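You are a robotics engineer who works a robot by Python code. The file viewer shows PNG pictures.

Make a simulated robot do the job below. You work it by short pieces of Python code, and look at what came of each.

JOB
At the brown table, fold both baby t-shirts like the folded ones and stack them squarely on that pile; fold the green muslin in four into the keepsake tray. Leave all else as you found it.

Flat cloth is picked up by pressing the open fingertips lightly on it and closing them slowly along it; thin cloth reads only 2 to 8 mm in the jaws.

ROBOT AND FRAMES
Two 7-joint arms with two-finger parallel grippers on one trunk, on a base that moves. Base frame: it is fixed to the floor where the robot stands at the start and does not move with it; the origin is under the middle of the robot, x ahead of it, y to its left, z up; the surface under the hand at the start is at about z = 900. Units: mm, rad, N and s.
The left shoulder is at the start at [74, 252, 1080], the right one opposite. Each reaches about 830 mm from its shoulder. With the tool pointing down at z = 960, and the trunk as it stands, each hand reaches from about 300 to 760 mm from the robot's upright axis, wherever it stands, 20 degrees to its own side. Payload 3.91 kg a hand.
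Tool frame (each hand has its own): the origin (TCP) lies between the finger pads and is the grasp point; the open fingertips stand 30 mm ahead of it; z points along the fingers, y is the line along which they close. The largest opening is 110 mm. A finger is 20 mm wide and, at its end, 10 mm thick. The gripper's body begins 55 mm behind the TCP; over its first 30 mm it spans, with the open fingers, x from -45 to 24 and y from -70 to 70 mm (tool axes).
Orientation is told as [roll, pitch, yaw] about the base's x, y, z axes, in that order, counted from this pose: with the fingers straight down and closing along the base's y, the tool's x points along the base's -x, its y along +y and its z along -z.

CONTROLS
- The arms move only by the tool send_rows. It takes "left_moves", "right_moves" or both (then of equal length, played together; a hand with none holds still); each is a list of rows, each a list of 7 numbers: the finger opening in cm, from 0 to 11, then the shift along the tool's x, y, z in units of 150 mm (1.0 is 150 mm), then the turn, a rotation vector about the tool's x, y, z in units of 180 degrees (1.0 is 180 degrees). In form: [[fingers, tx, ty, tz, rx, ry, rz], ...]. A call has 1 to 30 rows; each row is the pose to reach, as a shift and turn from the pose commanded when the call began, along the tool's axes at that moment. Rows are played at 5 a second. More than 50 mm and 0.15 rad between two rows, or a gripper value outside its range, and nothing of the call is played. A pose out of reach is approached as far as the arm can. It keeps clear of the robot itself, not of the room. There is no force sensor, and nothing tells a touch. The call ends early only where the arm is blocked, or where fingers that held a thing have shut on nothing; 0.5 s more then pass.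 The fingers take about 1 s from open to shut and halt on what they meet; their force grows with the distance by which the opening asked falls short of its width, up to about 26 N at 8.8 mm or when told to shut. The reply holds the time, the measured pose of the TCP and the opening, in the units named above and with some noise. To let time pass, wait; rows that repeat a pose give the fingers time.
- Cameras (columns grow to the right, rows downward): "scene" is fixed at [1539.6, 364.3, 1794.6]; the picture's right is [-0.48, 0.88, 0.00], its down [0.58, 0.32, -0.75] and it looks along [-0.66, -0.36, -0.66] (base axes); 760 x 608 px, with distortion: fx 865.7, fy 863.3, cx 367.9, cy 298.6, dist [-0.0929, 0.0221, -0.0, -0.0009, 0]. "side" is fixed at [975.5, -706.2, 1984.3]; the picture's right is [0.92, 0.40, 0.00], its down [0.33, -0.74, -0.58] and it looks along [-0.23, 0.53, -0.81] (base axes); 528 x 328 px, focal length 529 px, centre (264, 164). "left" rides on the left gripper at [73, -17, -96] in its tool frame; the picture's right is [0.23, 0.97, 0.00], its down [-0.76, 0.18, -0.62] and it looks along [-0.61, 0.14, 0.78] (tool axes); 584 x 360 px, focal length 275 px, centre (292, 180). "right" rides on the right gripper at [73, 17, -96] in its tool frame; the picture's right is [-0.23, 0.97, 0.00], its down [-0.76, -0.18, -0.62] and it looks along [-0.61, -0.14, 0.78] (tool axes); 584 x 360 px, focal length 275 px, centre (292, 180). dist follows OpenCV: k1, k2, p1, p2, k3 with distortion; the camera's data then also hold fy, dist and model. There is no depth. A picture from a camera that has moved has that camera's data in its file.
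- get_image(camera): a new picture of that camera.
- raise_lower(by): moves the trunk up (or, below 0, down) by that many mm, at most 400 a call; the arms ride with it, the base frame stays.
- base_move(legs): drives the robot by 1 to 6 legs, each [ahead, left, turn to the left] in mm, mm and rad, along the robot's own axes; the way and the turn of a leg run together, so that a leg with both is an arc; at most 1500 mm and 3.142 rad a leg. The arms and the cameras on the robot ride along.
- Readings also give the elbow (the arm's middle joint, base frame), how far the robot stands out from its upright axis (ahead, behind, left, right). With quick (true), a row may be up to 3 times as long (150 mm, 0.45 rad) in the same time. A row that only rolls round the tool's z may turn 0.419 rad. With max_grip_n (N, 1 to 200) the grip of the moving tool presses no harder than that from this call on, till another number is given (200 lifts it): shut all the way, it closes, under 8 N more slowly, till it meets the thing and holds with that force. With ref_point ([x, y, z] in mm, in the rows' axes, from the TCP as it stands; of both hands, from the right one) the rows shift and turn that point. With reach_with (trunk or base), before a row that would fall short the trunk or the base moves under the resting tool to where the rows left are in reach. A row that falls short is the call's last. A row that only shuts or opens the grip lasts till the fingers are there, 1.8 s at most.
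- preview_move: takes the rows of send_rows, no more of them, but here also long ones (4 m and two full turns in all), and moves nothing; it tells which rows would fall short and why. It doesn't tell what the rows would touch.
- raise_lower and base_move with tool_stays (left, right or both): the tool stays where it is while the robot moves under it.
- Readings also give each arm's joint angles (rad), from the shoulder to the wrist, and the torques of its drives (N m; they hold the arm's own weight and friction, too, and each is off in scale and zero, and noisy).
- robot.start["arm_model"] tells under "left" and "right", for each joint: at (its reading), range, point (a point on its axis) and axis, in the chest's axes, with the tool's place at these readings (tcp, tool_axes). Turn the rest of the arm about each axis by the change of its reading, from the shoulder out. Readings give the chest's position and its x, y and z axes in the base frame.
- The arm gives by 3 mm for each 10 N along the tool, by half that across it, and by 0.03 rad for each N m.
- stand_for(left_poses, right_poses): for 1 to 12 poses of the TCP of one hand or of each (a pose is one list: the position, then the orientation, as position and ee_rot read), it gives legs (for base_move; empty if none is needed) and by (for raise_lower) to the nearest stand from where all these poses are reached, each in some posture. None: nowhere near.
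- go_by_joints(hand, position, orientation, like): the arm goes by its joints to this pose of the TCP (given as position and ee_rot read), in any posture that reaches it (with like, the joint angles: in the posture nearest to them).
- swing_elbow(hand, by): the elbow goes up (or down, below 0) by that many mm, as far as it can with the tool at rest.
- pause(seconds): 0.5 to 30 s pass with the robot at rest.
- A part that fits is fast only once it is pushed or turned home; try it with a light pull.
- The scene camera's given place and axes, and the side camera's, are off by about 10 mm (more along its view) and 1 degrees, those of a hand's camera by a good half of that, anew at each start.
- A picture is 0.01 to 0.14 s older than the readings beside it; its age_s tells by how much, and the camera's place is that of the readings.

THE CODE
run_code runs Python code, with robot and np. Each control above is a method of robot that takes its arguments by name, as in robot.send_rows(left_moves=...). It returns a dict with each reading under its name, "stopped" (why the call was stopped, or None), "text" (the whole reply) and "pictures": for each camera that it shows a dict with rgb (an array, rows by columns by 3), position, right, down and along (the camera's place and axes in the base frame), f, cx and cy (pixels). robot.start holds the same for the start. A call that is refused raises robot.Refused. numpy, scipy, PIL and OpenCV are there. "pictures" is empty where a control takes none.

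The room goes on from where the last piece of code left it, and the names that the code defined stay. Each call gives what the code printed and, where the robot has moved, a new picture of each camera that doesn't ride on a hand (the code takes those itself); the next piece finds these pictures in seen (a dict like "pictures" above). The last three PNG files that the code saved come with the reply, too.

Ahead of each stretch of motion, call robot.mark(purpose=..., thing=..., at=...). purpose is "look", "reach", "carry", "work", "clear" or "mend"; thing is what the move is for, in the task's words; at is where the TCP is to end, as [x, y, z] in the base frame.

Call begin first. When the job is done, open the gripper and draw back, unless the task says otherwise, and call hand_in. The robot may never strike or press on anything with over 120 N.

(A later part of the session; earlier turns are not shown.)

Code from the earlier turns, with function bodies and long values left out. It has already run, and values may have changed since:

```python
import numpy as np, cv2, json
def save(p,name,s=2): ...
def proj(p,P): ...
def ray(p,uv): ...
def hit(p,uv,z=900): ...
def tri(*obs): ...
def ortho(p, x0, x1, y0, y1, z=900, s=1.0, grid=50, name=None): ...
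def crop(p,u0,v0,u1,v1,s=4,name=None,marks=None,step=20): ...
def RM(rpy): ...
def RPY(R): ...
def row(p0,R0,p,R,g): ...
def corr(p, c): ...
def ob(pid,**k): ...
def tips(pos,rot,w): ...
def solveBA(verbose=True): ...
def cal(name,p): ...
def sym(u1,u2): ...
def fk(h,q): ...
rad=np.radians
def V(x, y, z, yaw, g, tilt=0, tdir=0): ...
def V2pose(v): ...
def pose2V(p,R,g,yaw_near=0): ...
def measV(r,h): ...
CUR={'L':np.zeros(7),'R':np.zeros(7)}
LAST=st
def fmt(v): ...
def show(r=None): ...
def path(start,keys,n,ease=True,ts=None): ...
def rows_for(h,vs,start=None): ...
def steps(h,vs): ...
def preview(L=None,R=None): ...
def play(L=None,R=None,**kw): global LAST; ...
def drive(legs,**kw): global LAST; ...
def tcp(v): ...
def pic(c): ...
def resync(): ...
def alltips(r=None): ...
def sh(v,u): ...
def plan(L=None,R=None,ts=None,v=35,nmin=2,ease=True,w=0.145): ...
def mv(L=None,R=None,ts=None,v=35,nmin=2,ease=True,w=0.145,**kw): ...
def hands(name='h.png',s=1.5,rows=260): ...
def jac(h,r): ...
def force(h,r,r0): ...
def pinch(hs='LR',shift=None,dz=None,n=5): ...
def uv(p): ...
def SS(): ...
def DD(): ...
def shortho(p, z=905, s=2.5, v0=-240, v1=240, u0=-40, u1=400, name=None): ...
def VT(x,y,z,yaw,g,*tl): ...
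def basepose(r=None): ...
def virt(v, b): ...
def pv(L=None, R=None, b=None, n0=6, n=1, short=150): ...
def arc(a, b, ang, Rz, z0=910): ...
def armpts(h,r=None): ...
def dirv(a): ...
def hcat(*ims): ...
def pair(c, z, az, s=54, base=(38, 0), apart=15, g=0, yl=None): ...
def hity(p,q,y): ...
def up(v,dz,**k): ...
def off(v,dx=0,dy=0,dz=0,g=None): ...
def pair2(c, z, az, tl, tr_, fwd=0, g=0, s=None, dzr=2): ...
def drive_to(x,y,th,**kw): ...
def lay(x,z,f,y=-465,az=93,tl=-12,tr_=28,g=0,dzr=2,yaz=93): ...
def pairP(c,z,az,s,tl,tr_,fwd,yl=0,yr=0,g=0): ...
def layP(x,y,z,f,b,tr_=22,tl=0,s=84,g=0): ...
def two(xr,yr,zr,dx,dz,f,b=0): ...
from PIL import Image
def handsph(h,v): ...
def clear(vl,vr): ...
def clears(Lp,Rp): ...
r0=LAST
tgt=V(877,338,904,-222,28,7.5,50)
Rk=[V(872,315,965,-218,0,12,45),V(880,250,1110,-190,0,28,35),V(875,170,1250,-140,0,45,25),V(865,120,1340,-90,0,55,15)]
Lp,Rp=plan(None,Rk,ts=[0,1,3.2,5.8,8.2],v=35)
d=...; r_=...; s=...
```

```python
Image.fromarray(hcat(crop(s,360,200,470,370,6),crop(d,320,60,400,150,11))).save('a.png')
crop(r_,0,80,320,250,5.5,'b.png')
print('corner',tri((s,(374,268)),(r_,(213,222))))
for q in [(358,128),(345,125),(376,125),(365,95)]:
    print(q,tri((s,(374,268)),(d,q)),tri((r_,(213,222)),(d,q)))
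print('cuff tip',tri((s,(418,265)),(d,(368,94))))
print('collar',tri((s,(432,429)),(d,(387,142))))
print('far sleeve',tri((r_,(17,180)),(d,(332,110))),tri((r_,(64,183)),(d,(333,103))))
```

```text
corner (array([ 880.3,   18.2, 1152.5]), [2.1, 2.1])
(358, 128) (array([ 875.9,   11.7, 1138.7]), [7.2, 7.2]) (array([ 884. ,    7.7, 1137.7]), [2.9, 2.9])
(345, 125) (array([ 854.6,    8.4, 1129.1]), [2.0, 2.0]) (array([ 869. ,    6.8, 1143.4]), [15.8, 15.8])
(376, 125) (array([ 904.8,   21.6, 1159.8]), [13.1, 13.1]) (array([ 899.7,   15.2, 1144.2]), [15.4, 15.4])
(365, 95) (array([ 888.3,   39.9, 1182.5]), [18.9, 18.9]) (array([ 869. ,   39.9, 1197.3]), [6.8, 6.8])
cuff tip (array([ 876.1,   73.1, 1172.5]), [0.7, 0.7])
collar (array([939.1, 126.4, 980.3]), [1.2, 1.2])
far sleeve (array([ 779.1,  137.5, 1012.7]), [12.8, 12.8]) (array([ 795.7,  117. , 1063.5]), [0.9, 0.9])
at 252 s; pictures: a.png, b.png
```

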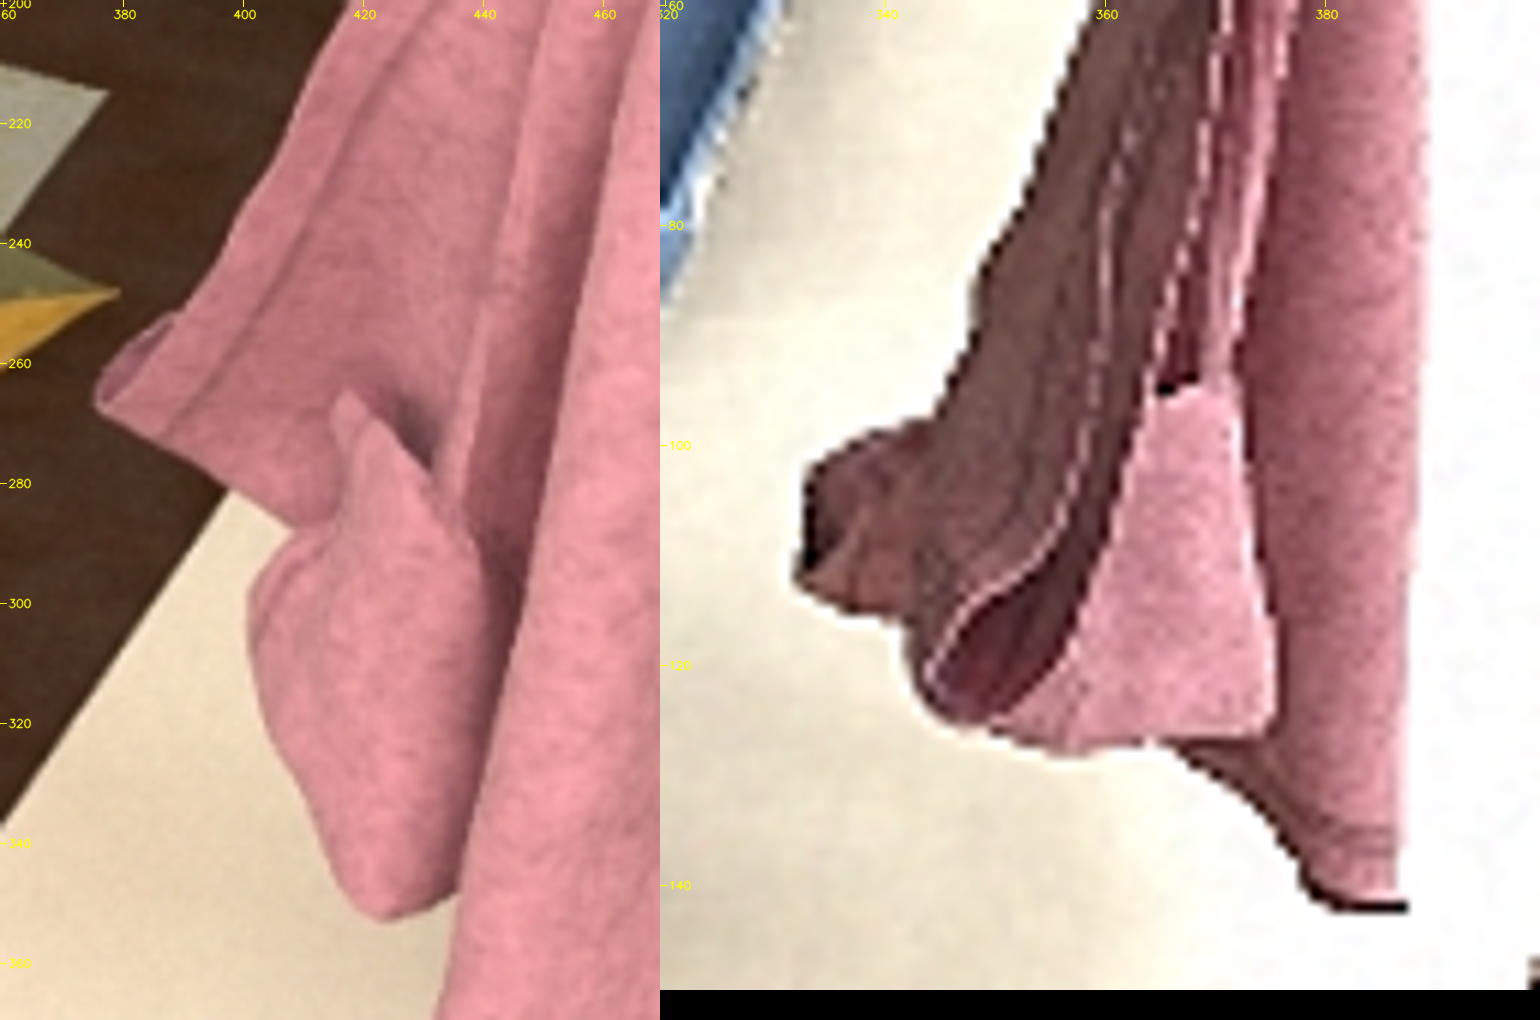

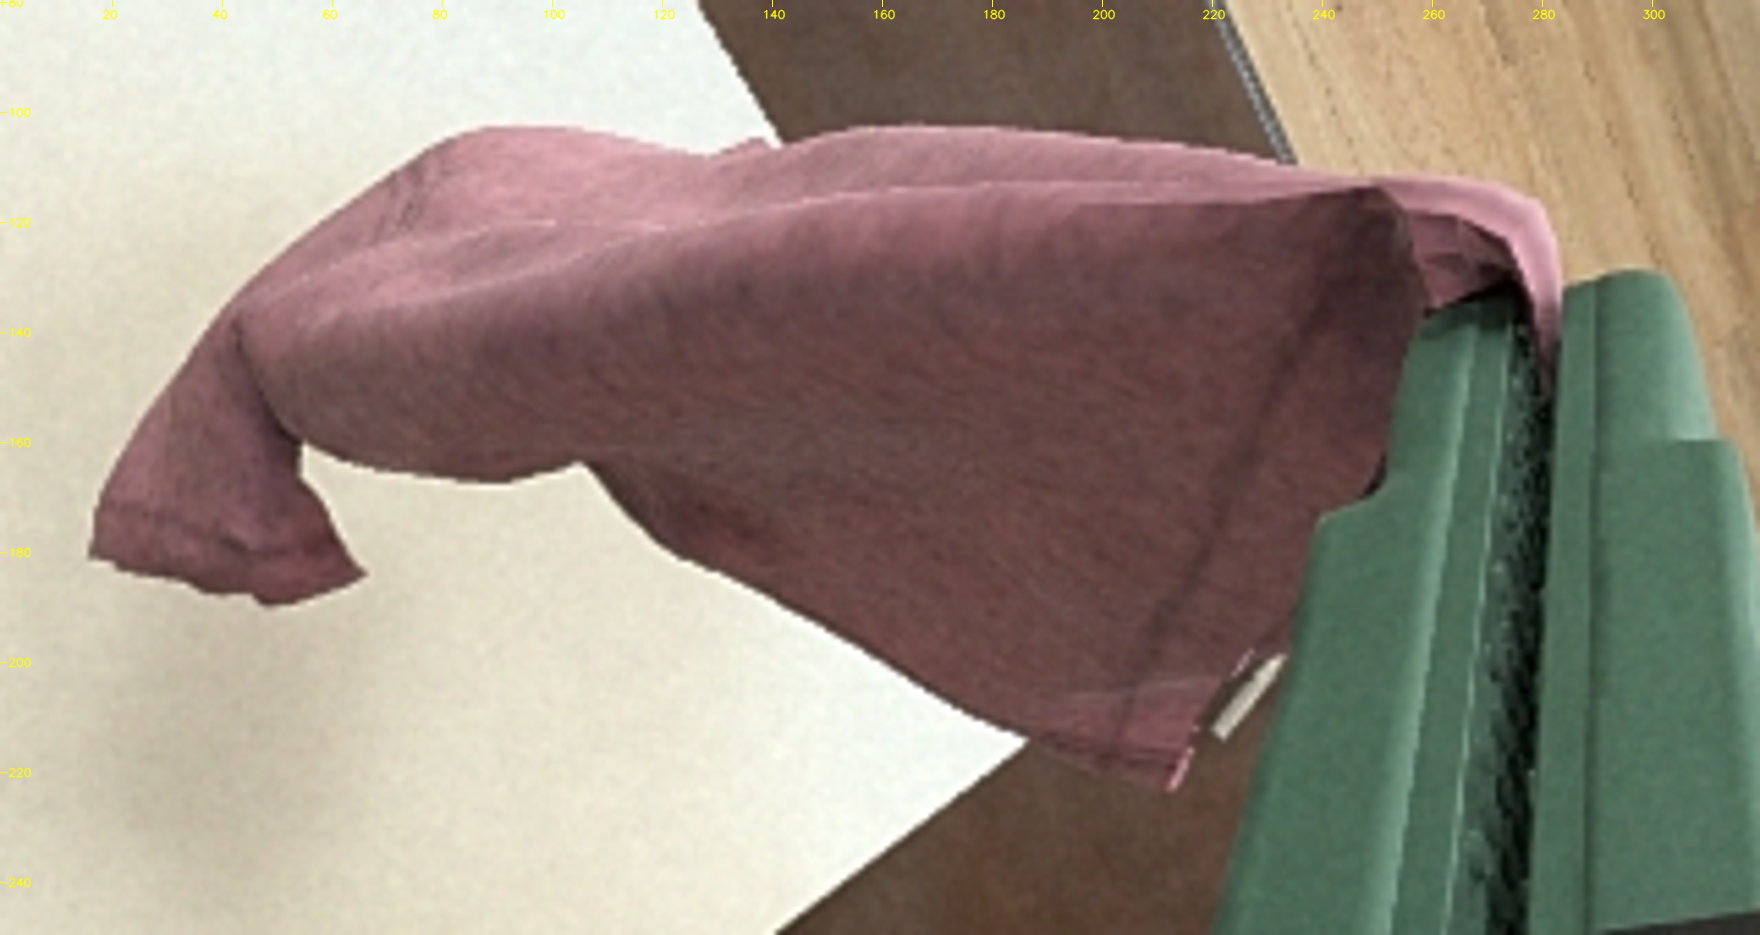

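```python
resync()
R1=CUR['R'].copy(); R1[5]=rad(-255)
Lk=[V(860,410,1130,120,50,50,-80),V(835,335,1175,92,55,58,-87)]
Lp,Rp=plan(Lk,[R1],ts=None,v=35,ease=False,w=0.148)
print(len(Rp),min(clears(Lp,Rp)))
if preview(Lp,Rp):
    robot.mark(purpose='reach',thing='free hem corner of the pink t-shirt',at=tcp(Lk[-1]))
    play(Lp,Rp); show()
    l,r_=hands('c.png',rows=360)
    s=pic('scene'); d=pic('side')
    Image.fromarray(hcat(crop(s,380,120,720,520,2.6),crop(d,280,0,480,200,5.2))).save('a.png')
```

```text
20 253.0
L max step [10.299  0.056]
R max step [0.    0.144]
every row is in reach
t 259.0 stopped None base [289.4, 215.4, -0.0] chest [344.9, 218.6, 1089.8]
  L tip(836.6,334.9,1176.0) yaw 92.0 tilt 58.1@-87 g 54.7 err [ 1.6 -0.1  1. ] q [2.11, 0.69, -0.87, 1.47, -1.02, 1.44, -0.58] tq [18.58, -0.84, 7.3, 1.31, 0.2, -0.6, -0.03]
  R tip(861.2,118.1,1339.3) yaw -254.7 tilt 55.9@15 g 2.8 err [0.7 0.2 0.1] q [2.55, 0.37, -0.89, 1.49, -1.98, 1.78, 2.3] tq [14.96, 0.76, 6.97, -0.8, -0.31, -0.71, 0.01]
at 260 s; pictures: scene, side, c.png, a.png
```

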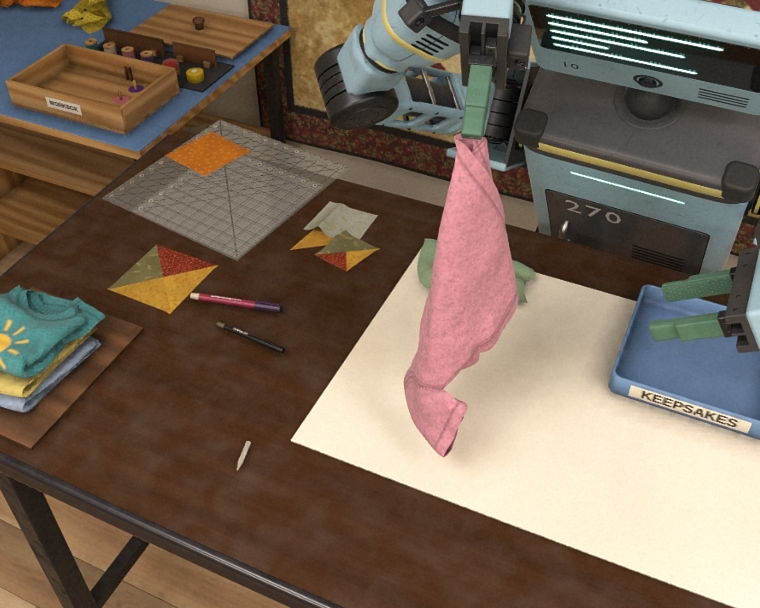

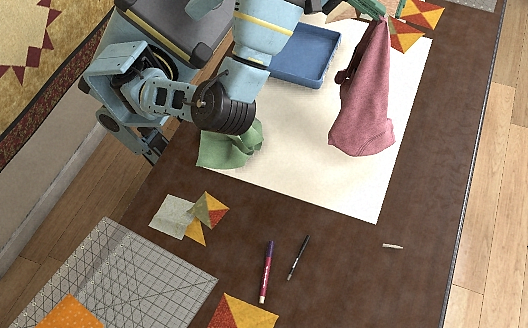

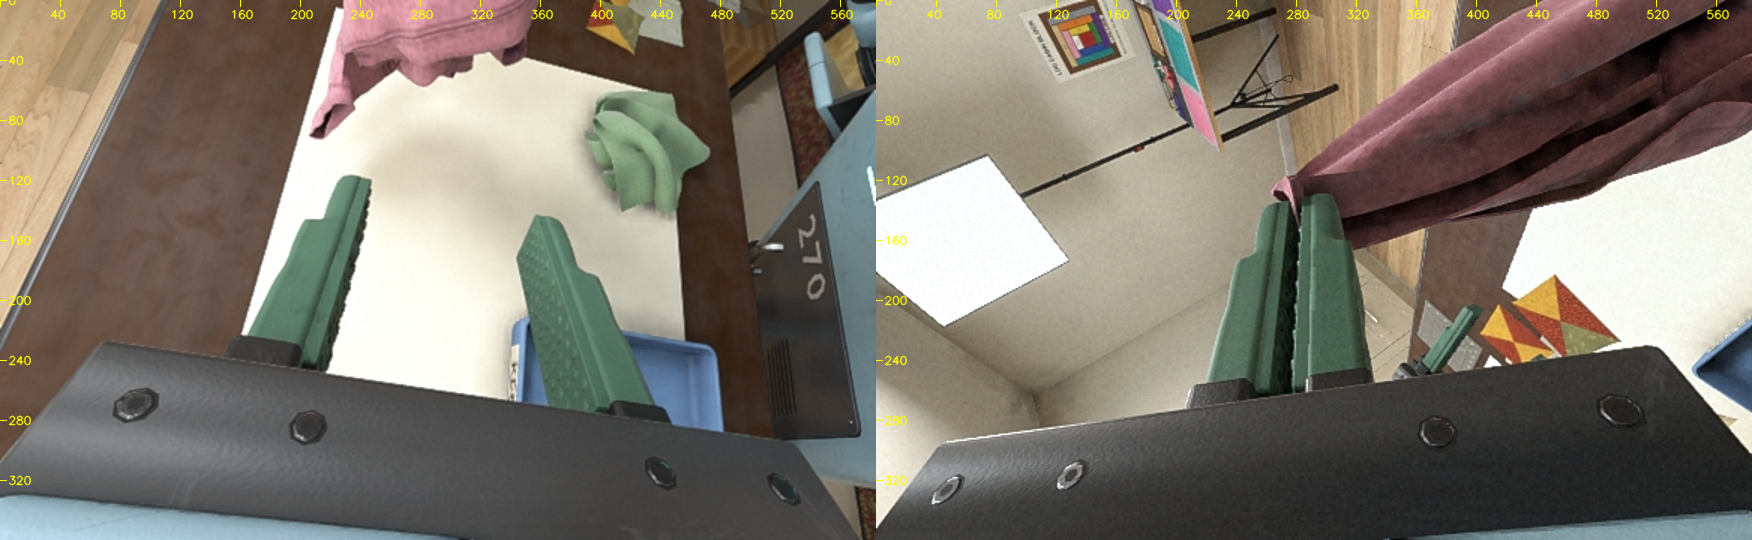

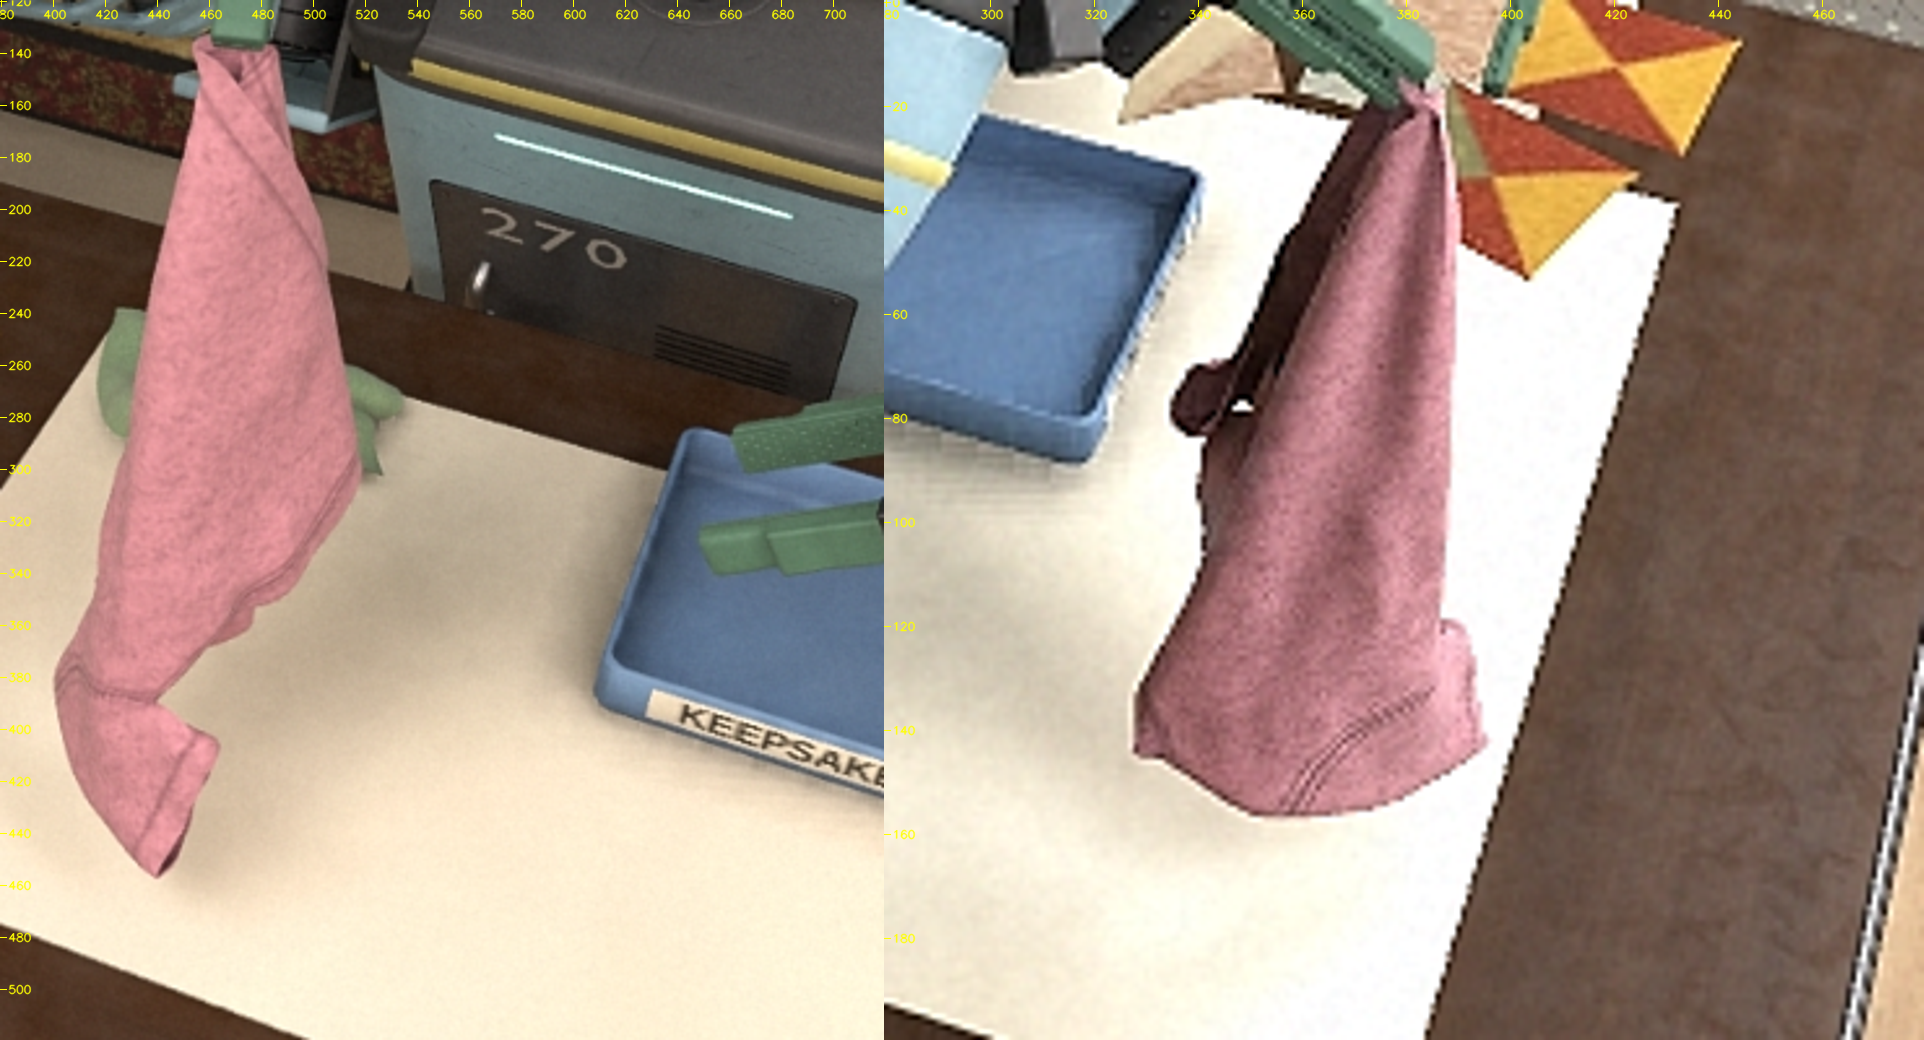

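```python
crop(l,190,0,380,100,9,'a.png',step=10)
crop(d,320,40,380,110,12,'b.png',step=10)
for q in [(336,78),(340,83),(340,71)]:
    print(q,tri((l,(349,30)),(d,q)))
for q in [(518,300),(500,325),(478,352)]:
    print(q,[ (u,tri((s,q),(l,(u,v)))) for u,v in [(290,24),(260,21),(235,15)]])
```

```text
(336, 78) (array([ 791.7,  153.5, 1105.9]), [5.7, 5.7])
(340, 83) (array([ 797.3,  148.9, 1100.7]), [1.0, 1.0])
(340, 71) (array([ 795. ,  167.5, 1117. ]), [5.5, 5.5])
(518, 300) [(290, (array([ 851.7,  190.8, 1135.5]), [9.9, 9.9])), (260, (array([ 872.5,  200.7, 1147.8]), [17.3, 17.3])), (235, (array([ 888.6,  208. , 1158.9]), [21.8, 21.8]))]
(500, 325) [(290, (array([ 857.2,  170.6, 1106. ]), [0.6, 0.6])), (260, (array([ 880.1,  181.4, 1119.5]), [8.0, 8.0])), (235, (array([ 897.9,  189.7, 1132.2]), [13.3, 13.3]))]
(478, 352) [(290, (array([ 863.8,  145.4, 1071.4]), [12.1, 12.1])), (260, (array([ 889.1,  157.3, 1086.5]), [2.0, 2.0])), (235, (array([ 908.9,  166.8, 1101. ]), [4.3, 4.3]))]
at 260 s; pictures: a.png, b.png
```

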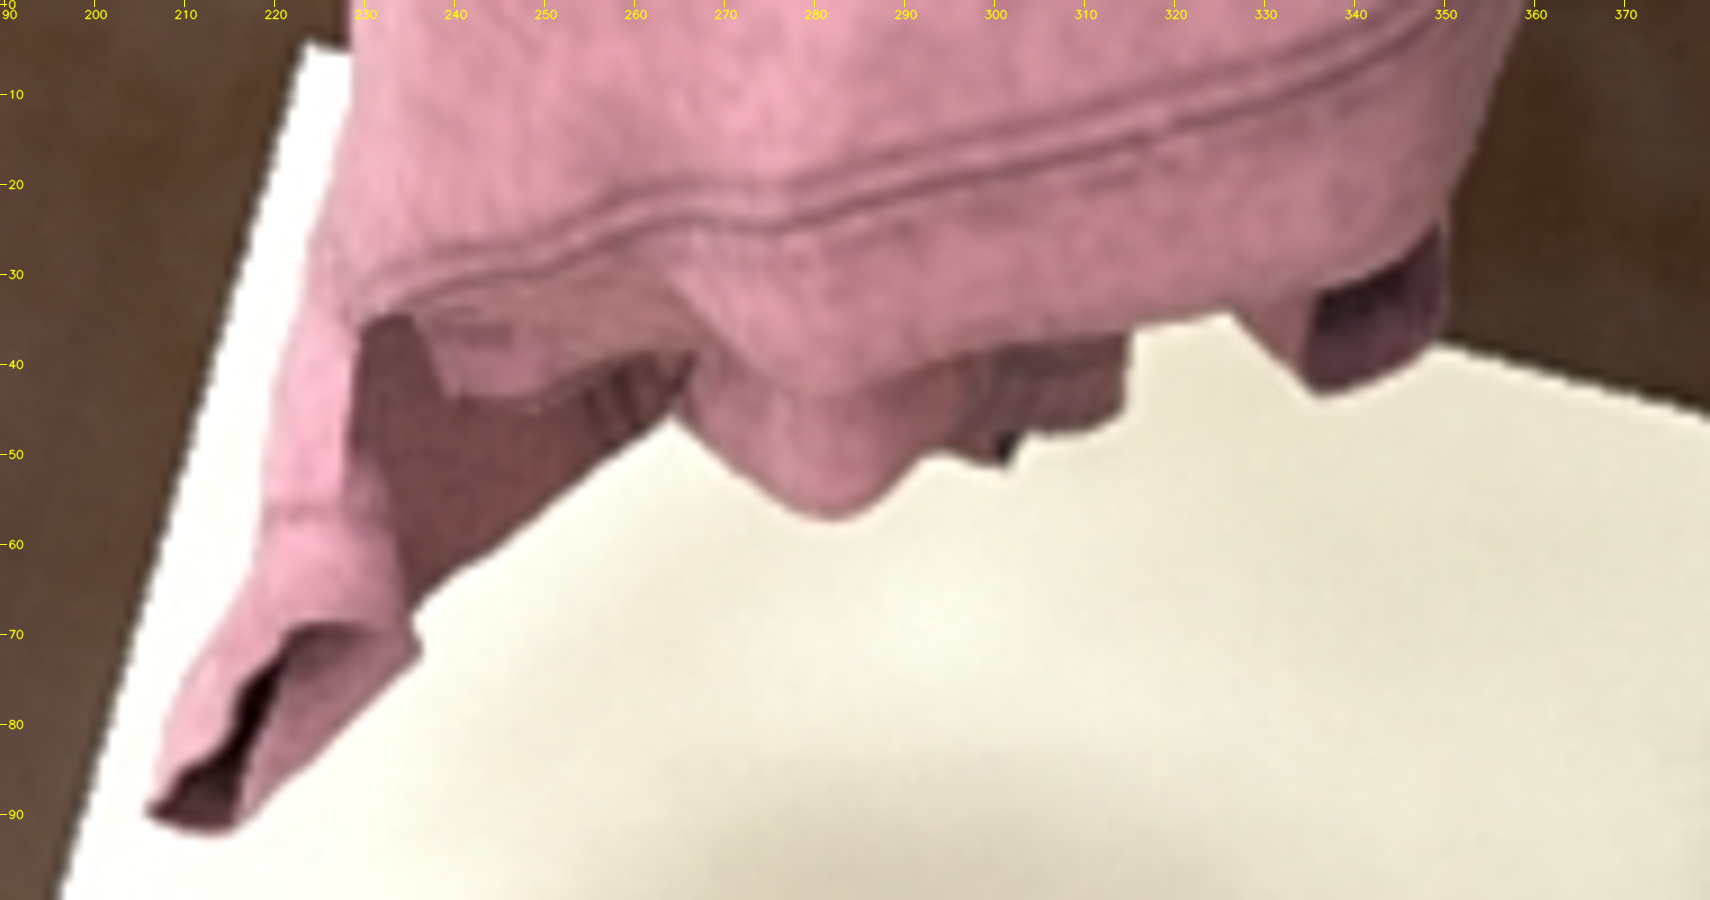

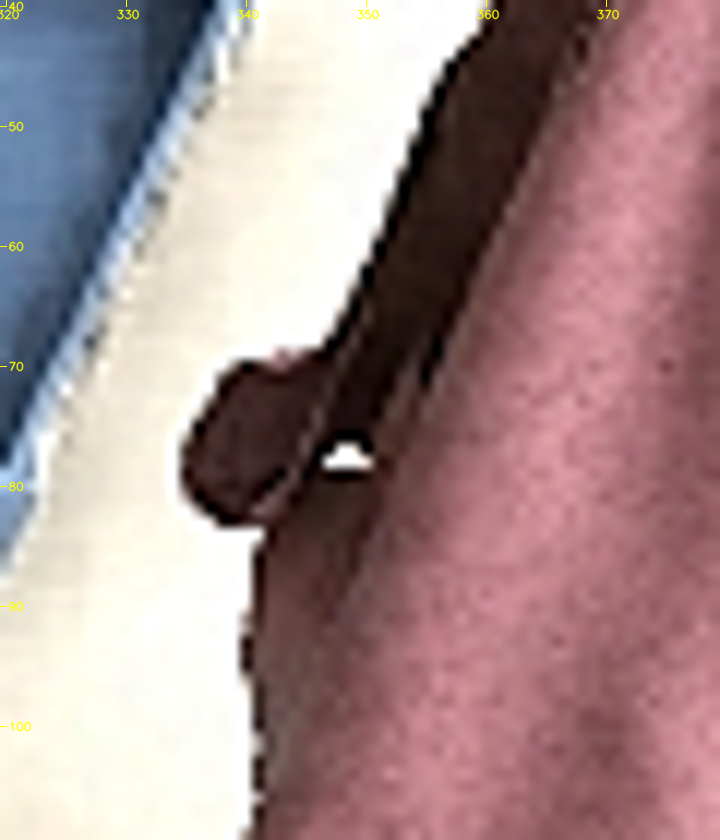

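```python
resync()
R1=off(CUR['R'],50,40,0)
Lk=[V(800,300,1178,125,55,57,-55),V(775,235,1178,160,55,60,-20)]
Lp,Rp=plan(Lk,[R1],ts=None,v=35,ease=False,w=0.148)
print(len(Rp),min(clears(Lp,Rp)))
if preview(Lp,Rp):
    robot.mark(purpose='reach',thing='free hem corner of the pink t-shirt',at=tcp(Lk[-1]))
    play(Lp,Rp); show()
    l=pic('left'); s=pic('scene'); d=pic('side')
    crop(l,100,0,480,280,4,'b.png')
    Image.fromarray(hcat(crop(s,400,120,720,520,2.6),crop(d,300,0,480,180,5.8))).save('a.png')
```

```text
9 109.0
L max step [20.293  0.135]
R max step [7.115 0.   ]
every row is in reach
t 263.7 stopped None base [289.4, 215.4, -0.0] chest [345.0, 218.4, 1089.3]
  L tip(775.0,235.7,1178.1) yaw 160.0 tilt 59.6@-20 g 54.7 err [-0.   0.7  0.1] q [2.55, 0.48, -1.26, 2.15, -1.99, 1.56, 1.35] tq [14.85, -1.28, 7.39, -3.46, -0.98, -0.12, -0.03]
  R tip(910.9,158.2,1340.6) yaw -254.5 tilt 55.9@15 g 2.8 err [-0.2  0.1  1.3] q [2.57, 0.23, -0.95, 1.24, -2.05, 1.66, 2.22] tq [16.68, 0.97, 6.33, -0.47, -0.41, -0.72, -0.04]
at 264 s; pictures: scene, side, b.png, a.png
```

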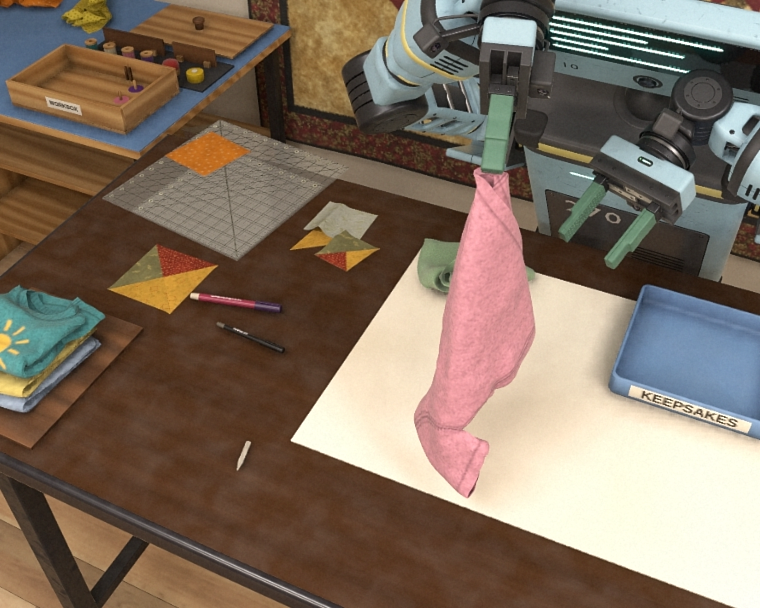

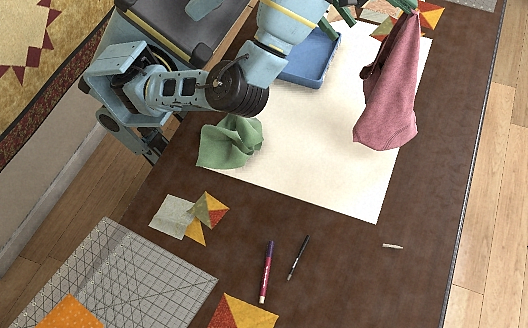

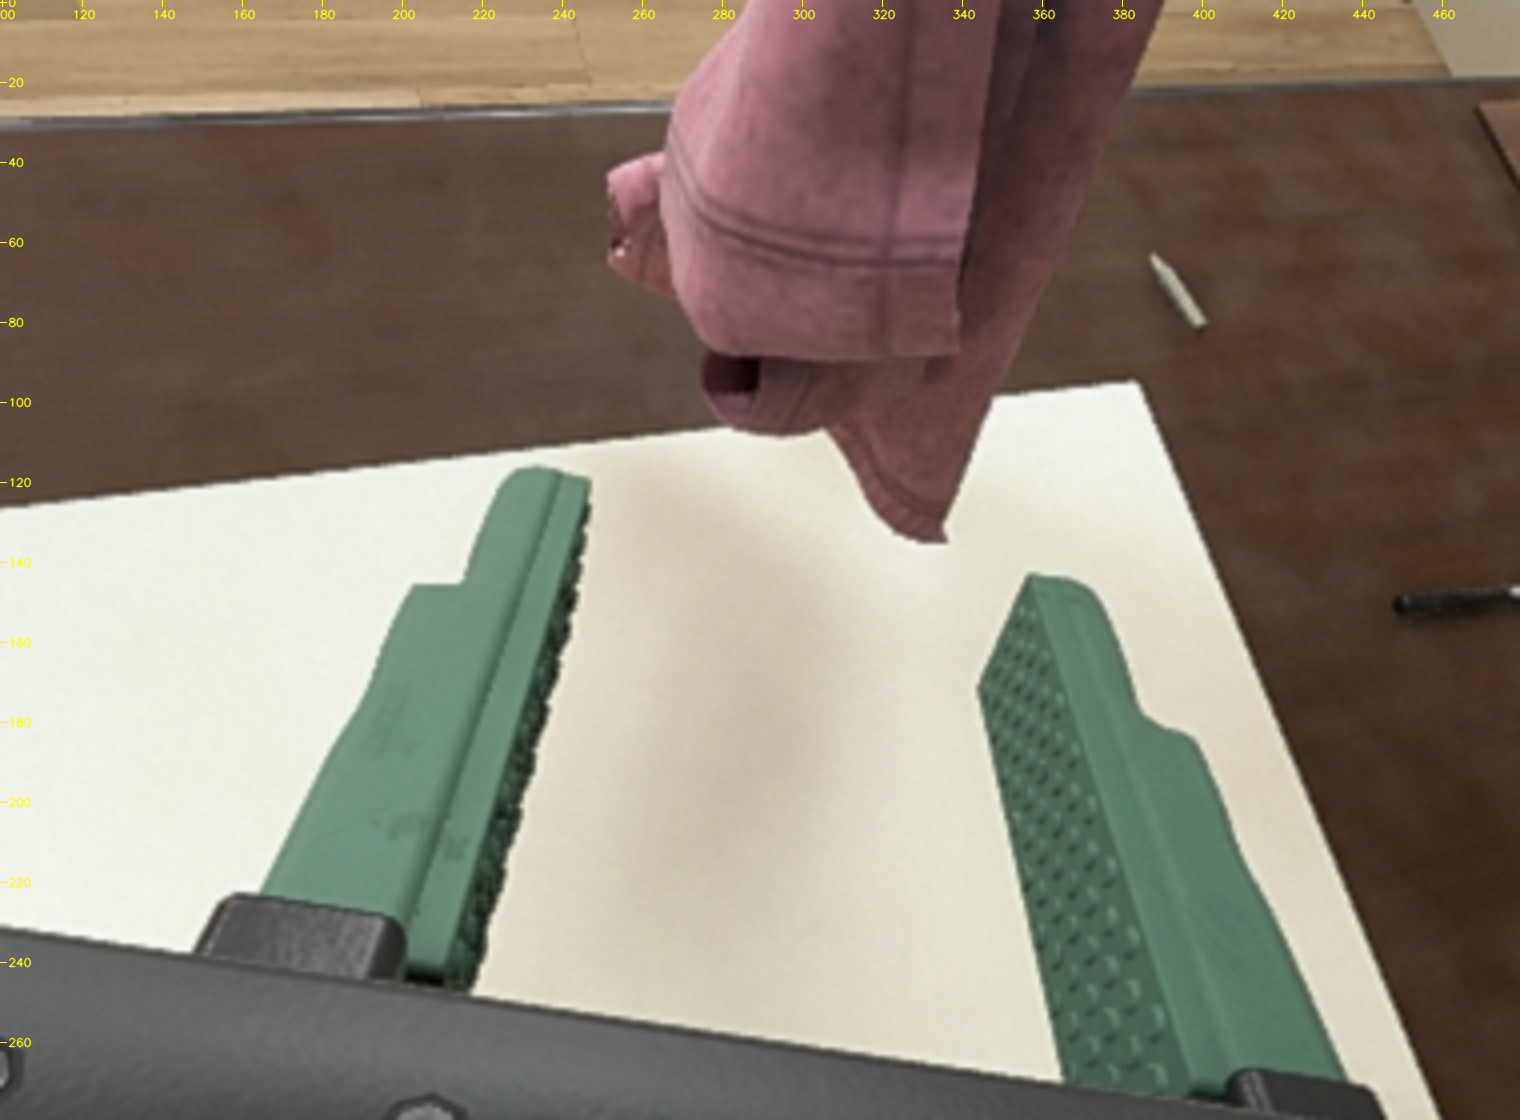

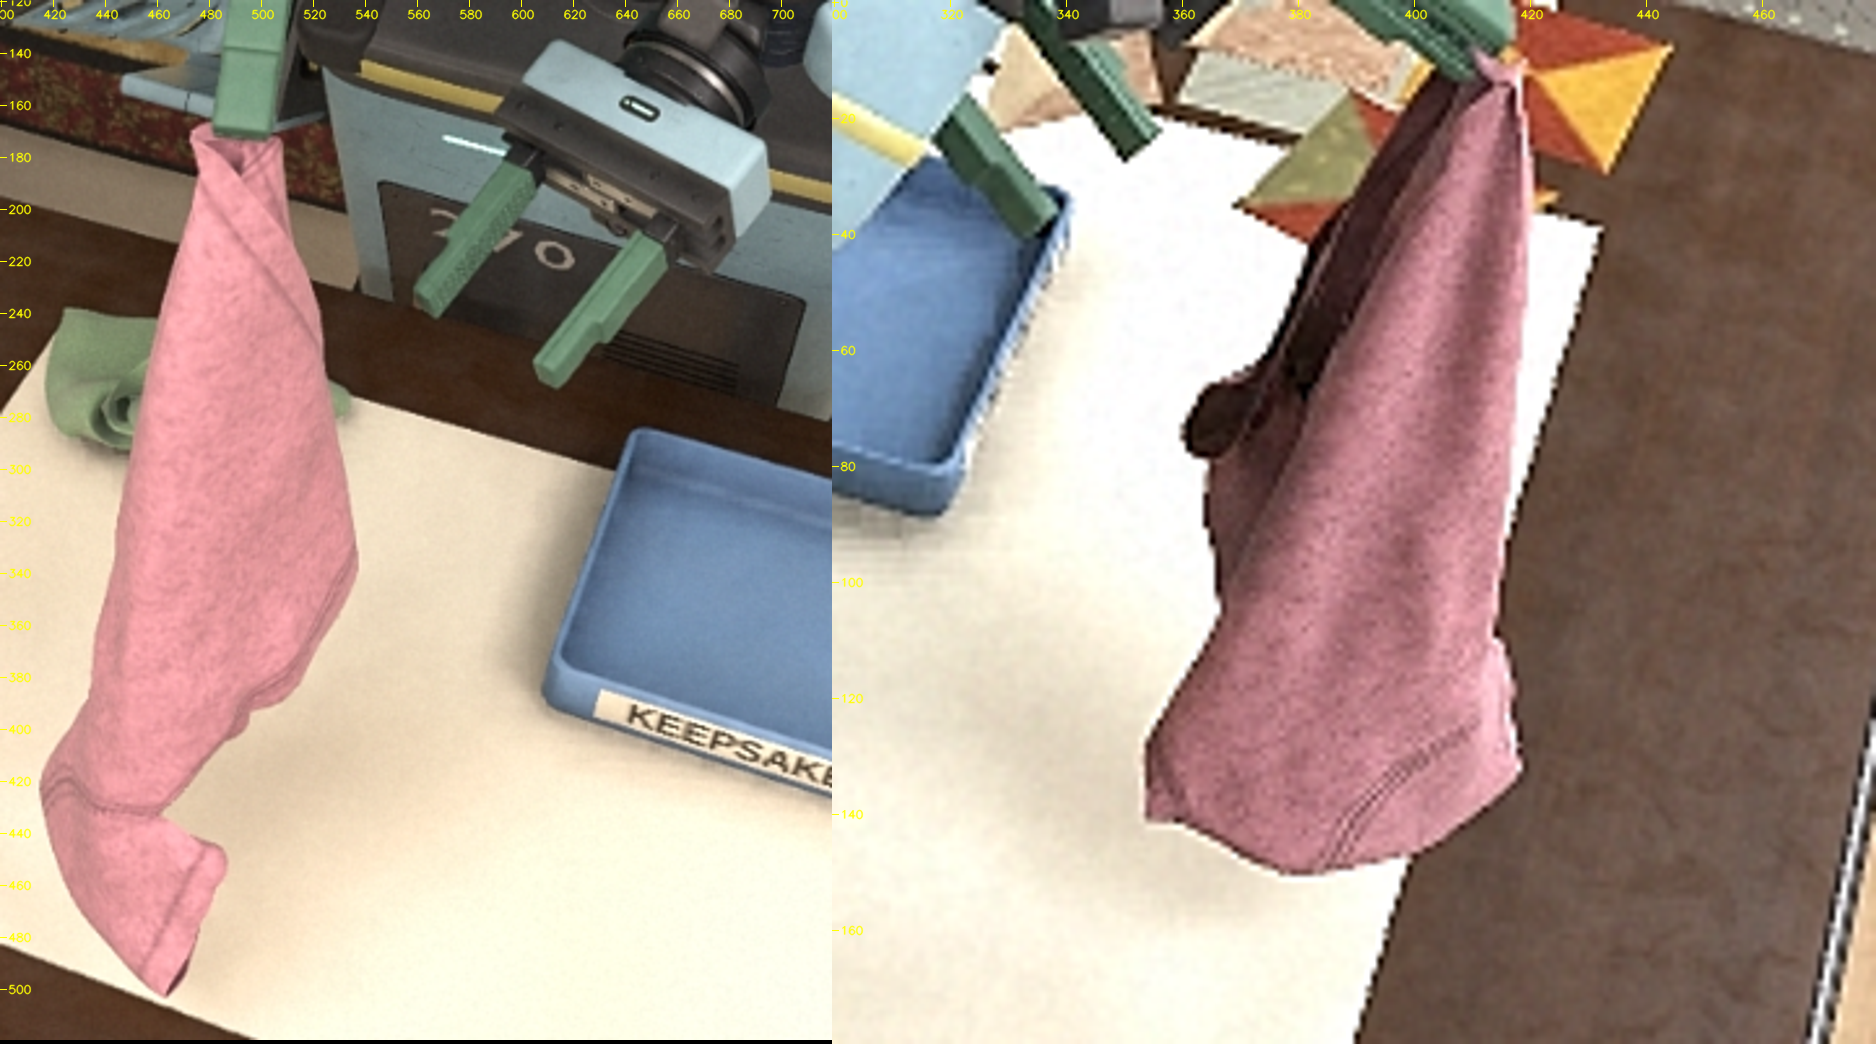

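```python
print(tri((l,(339,87)),(d,(363,78))), tri((l,(339,63)),(d,(361,72))), tri((l,(268,40)),(s,(536,338))))
resync()
for yaw,td in [(-300,5),(-310,-5),(-320,-15),(-330,-25)]:
    v=V(905,150,1335,yaw,0,56,td); print(yaw,td,clear(CUR['L'],v),pv(None,[v],n0=8,short=120))
```

```text
(array([ 848.4,  166.4, 1122.4]), [4.0, 4.0]) (array([ 847.4,  169.7, 1142.2]), [11.9, 11.9]) (array([ 891. ,  223.4, 1137.5]), [1.0, 1.0])
-300 5 90.0 every row is in reach
-310 -5 81.0 every row is in reach
-320 -15 72.0 every row is in reach
-330 -25 67.0 right hand would fall short: row 8 (row 8: joint 6, 7 at its end (1 is at the shoulder); short by 3.0 mm and 0.192 rad;
at 266 s; pictures: scene, side
```

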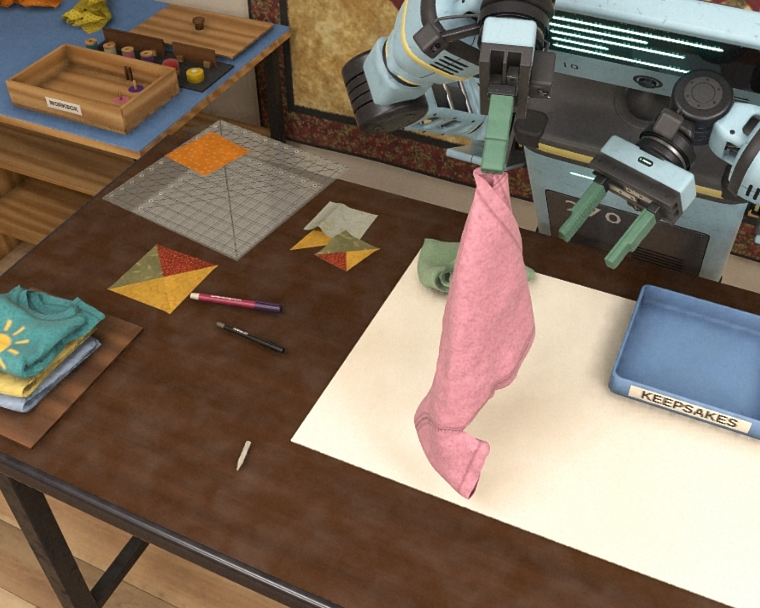

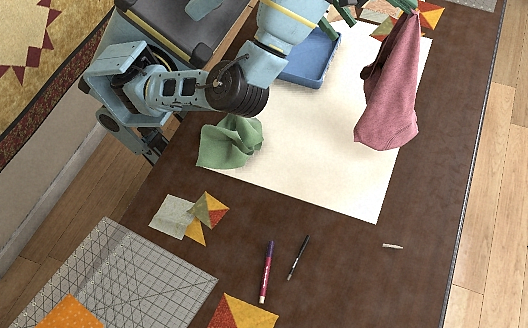

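```python
Rk=[V(908,175,1338,-317,0,56,-12)]
Lk=[V(795,245,1172,172,55,60,-8)]
Lp,Rp=plan(Lk,Rk,ts=None,v=35,ease=False,w=0.148)
print(len(Rp),min(clears(Lp,Rp)))
if preview(Lp,Rp):
    robot.mark(purpose='reach',thing='free hem corner of the pink t-shirt',at=tcp(Lk[-1]))
    play(Lp,Rp); show()
    l=pic('left'); s=pic('scene'); d=pic('side')
    crop(l,100,0,480,280,4,'b.png')
    Image.fromarray(hcat(crop(s,400,120,720,520,2.6),crop(d,300,0,480,180,5.8))).save('a.png')
```

```text
7 56.0
L max step [2.915 0.03 ]
R max step [4.114 0.138]
every row is in reach
t 268.0 stopped None base [289.4, 215.4, -0.0] chest [344.9, 218.3, 1089.4]
  L tip(794.4,244.4,1171.9) yaw 171.7 tilt 59.7@-8 g 54.7 err [-0.6 -0.6 -0.1] q [2.59, 0.4, -1.34, 2.09, -2.04, 1.68, 1.49] tq [14.92, -0.19, 8.0, -3.1, -0.92, 0.17, -0.02]
  R tip(907.4,174.4,1337.8) yaw -316.9 tilt 57.0@-11 g 2.8 err [-0.6 -0.6 -0.2] q [2.52, -0.09, -0.77, 1.08, -2.67, 1.99, 3.01] tq [16.32, 3.08, 5.62, 0.7, -0.41, -0.5, 0.06]
at 269 s; pictures: scene, side, b.png, a.png
```

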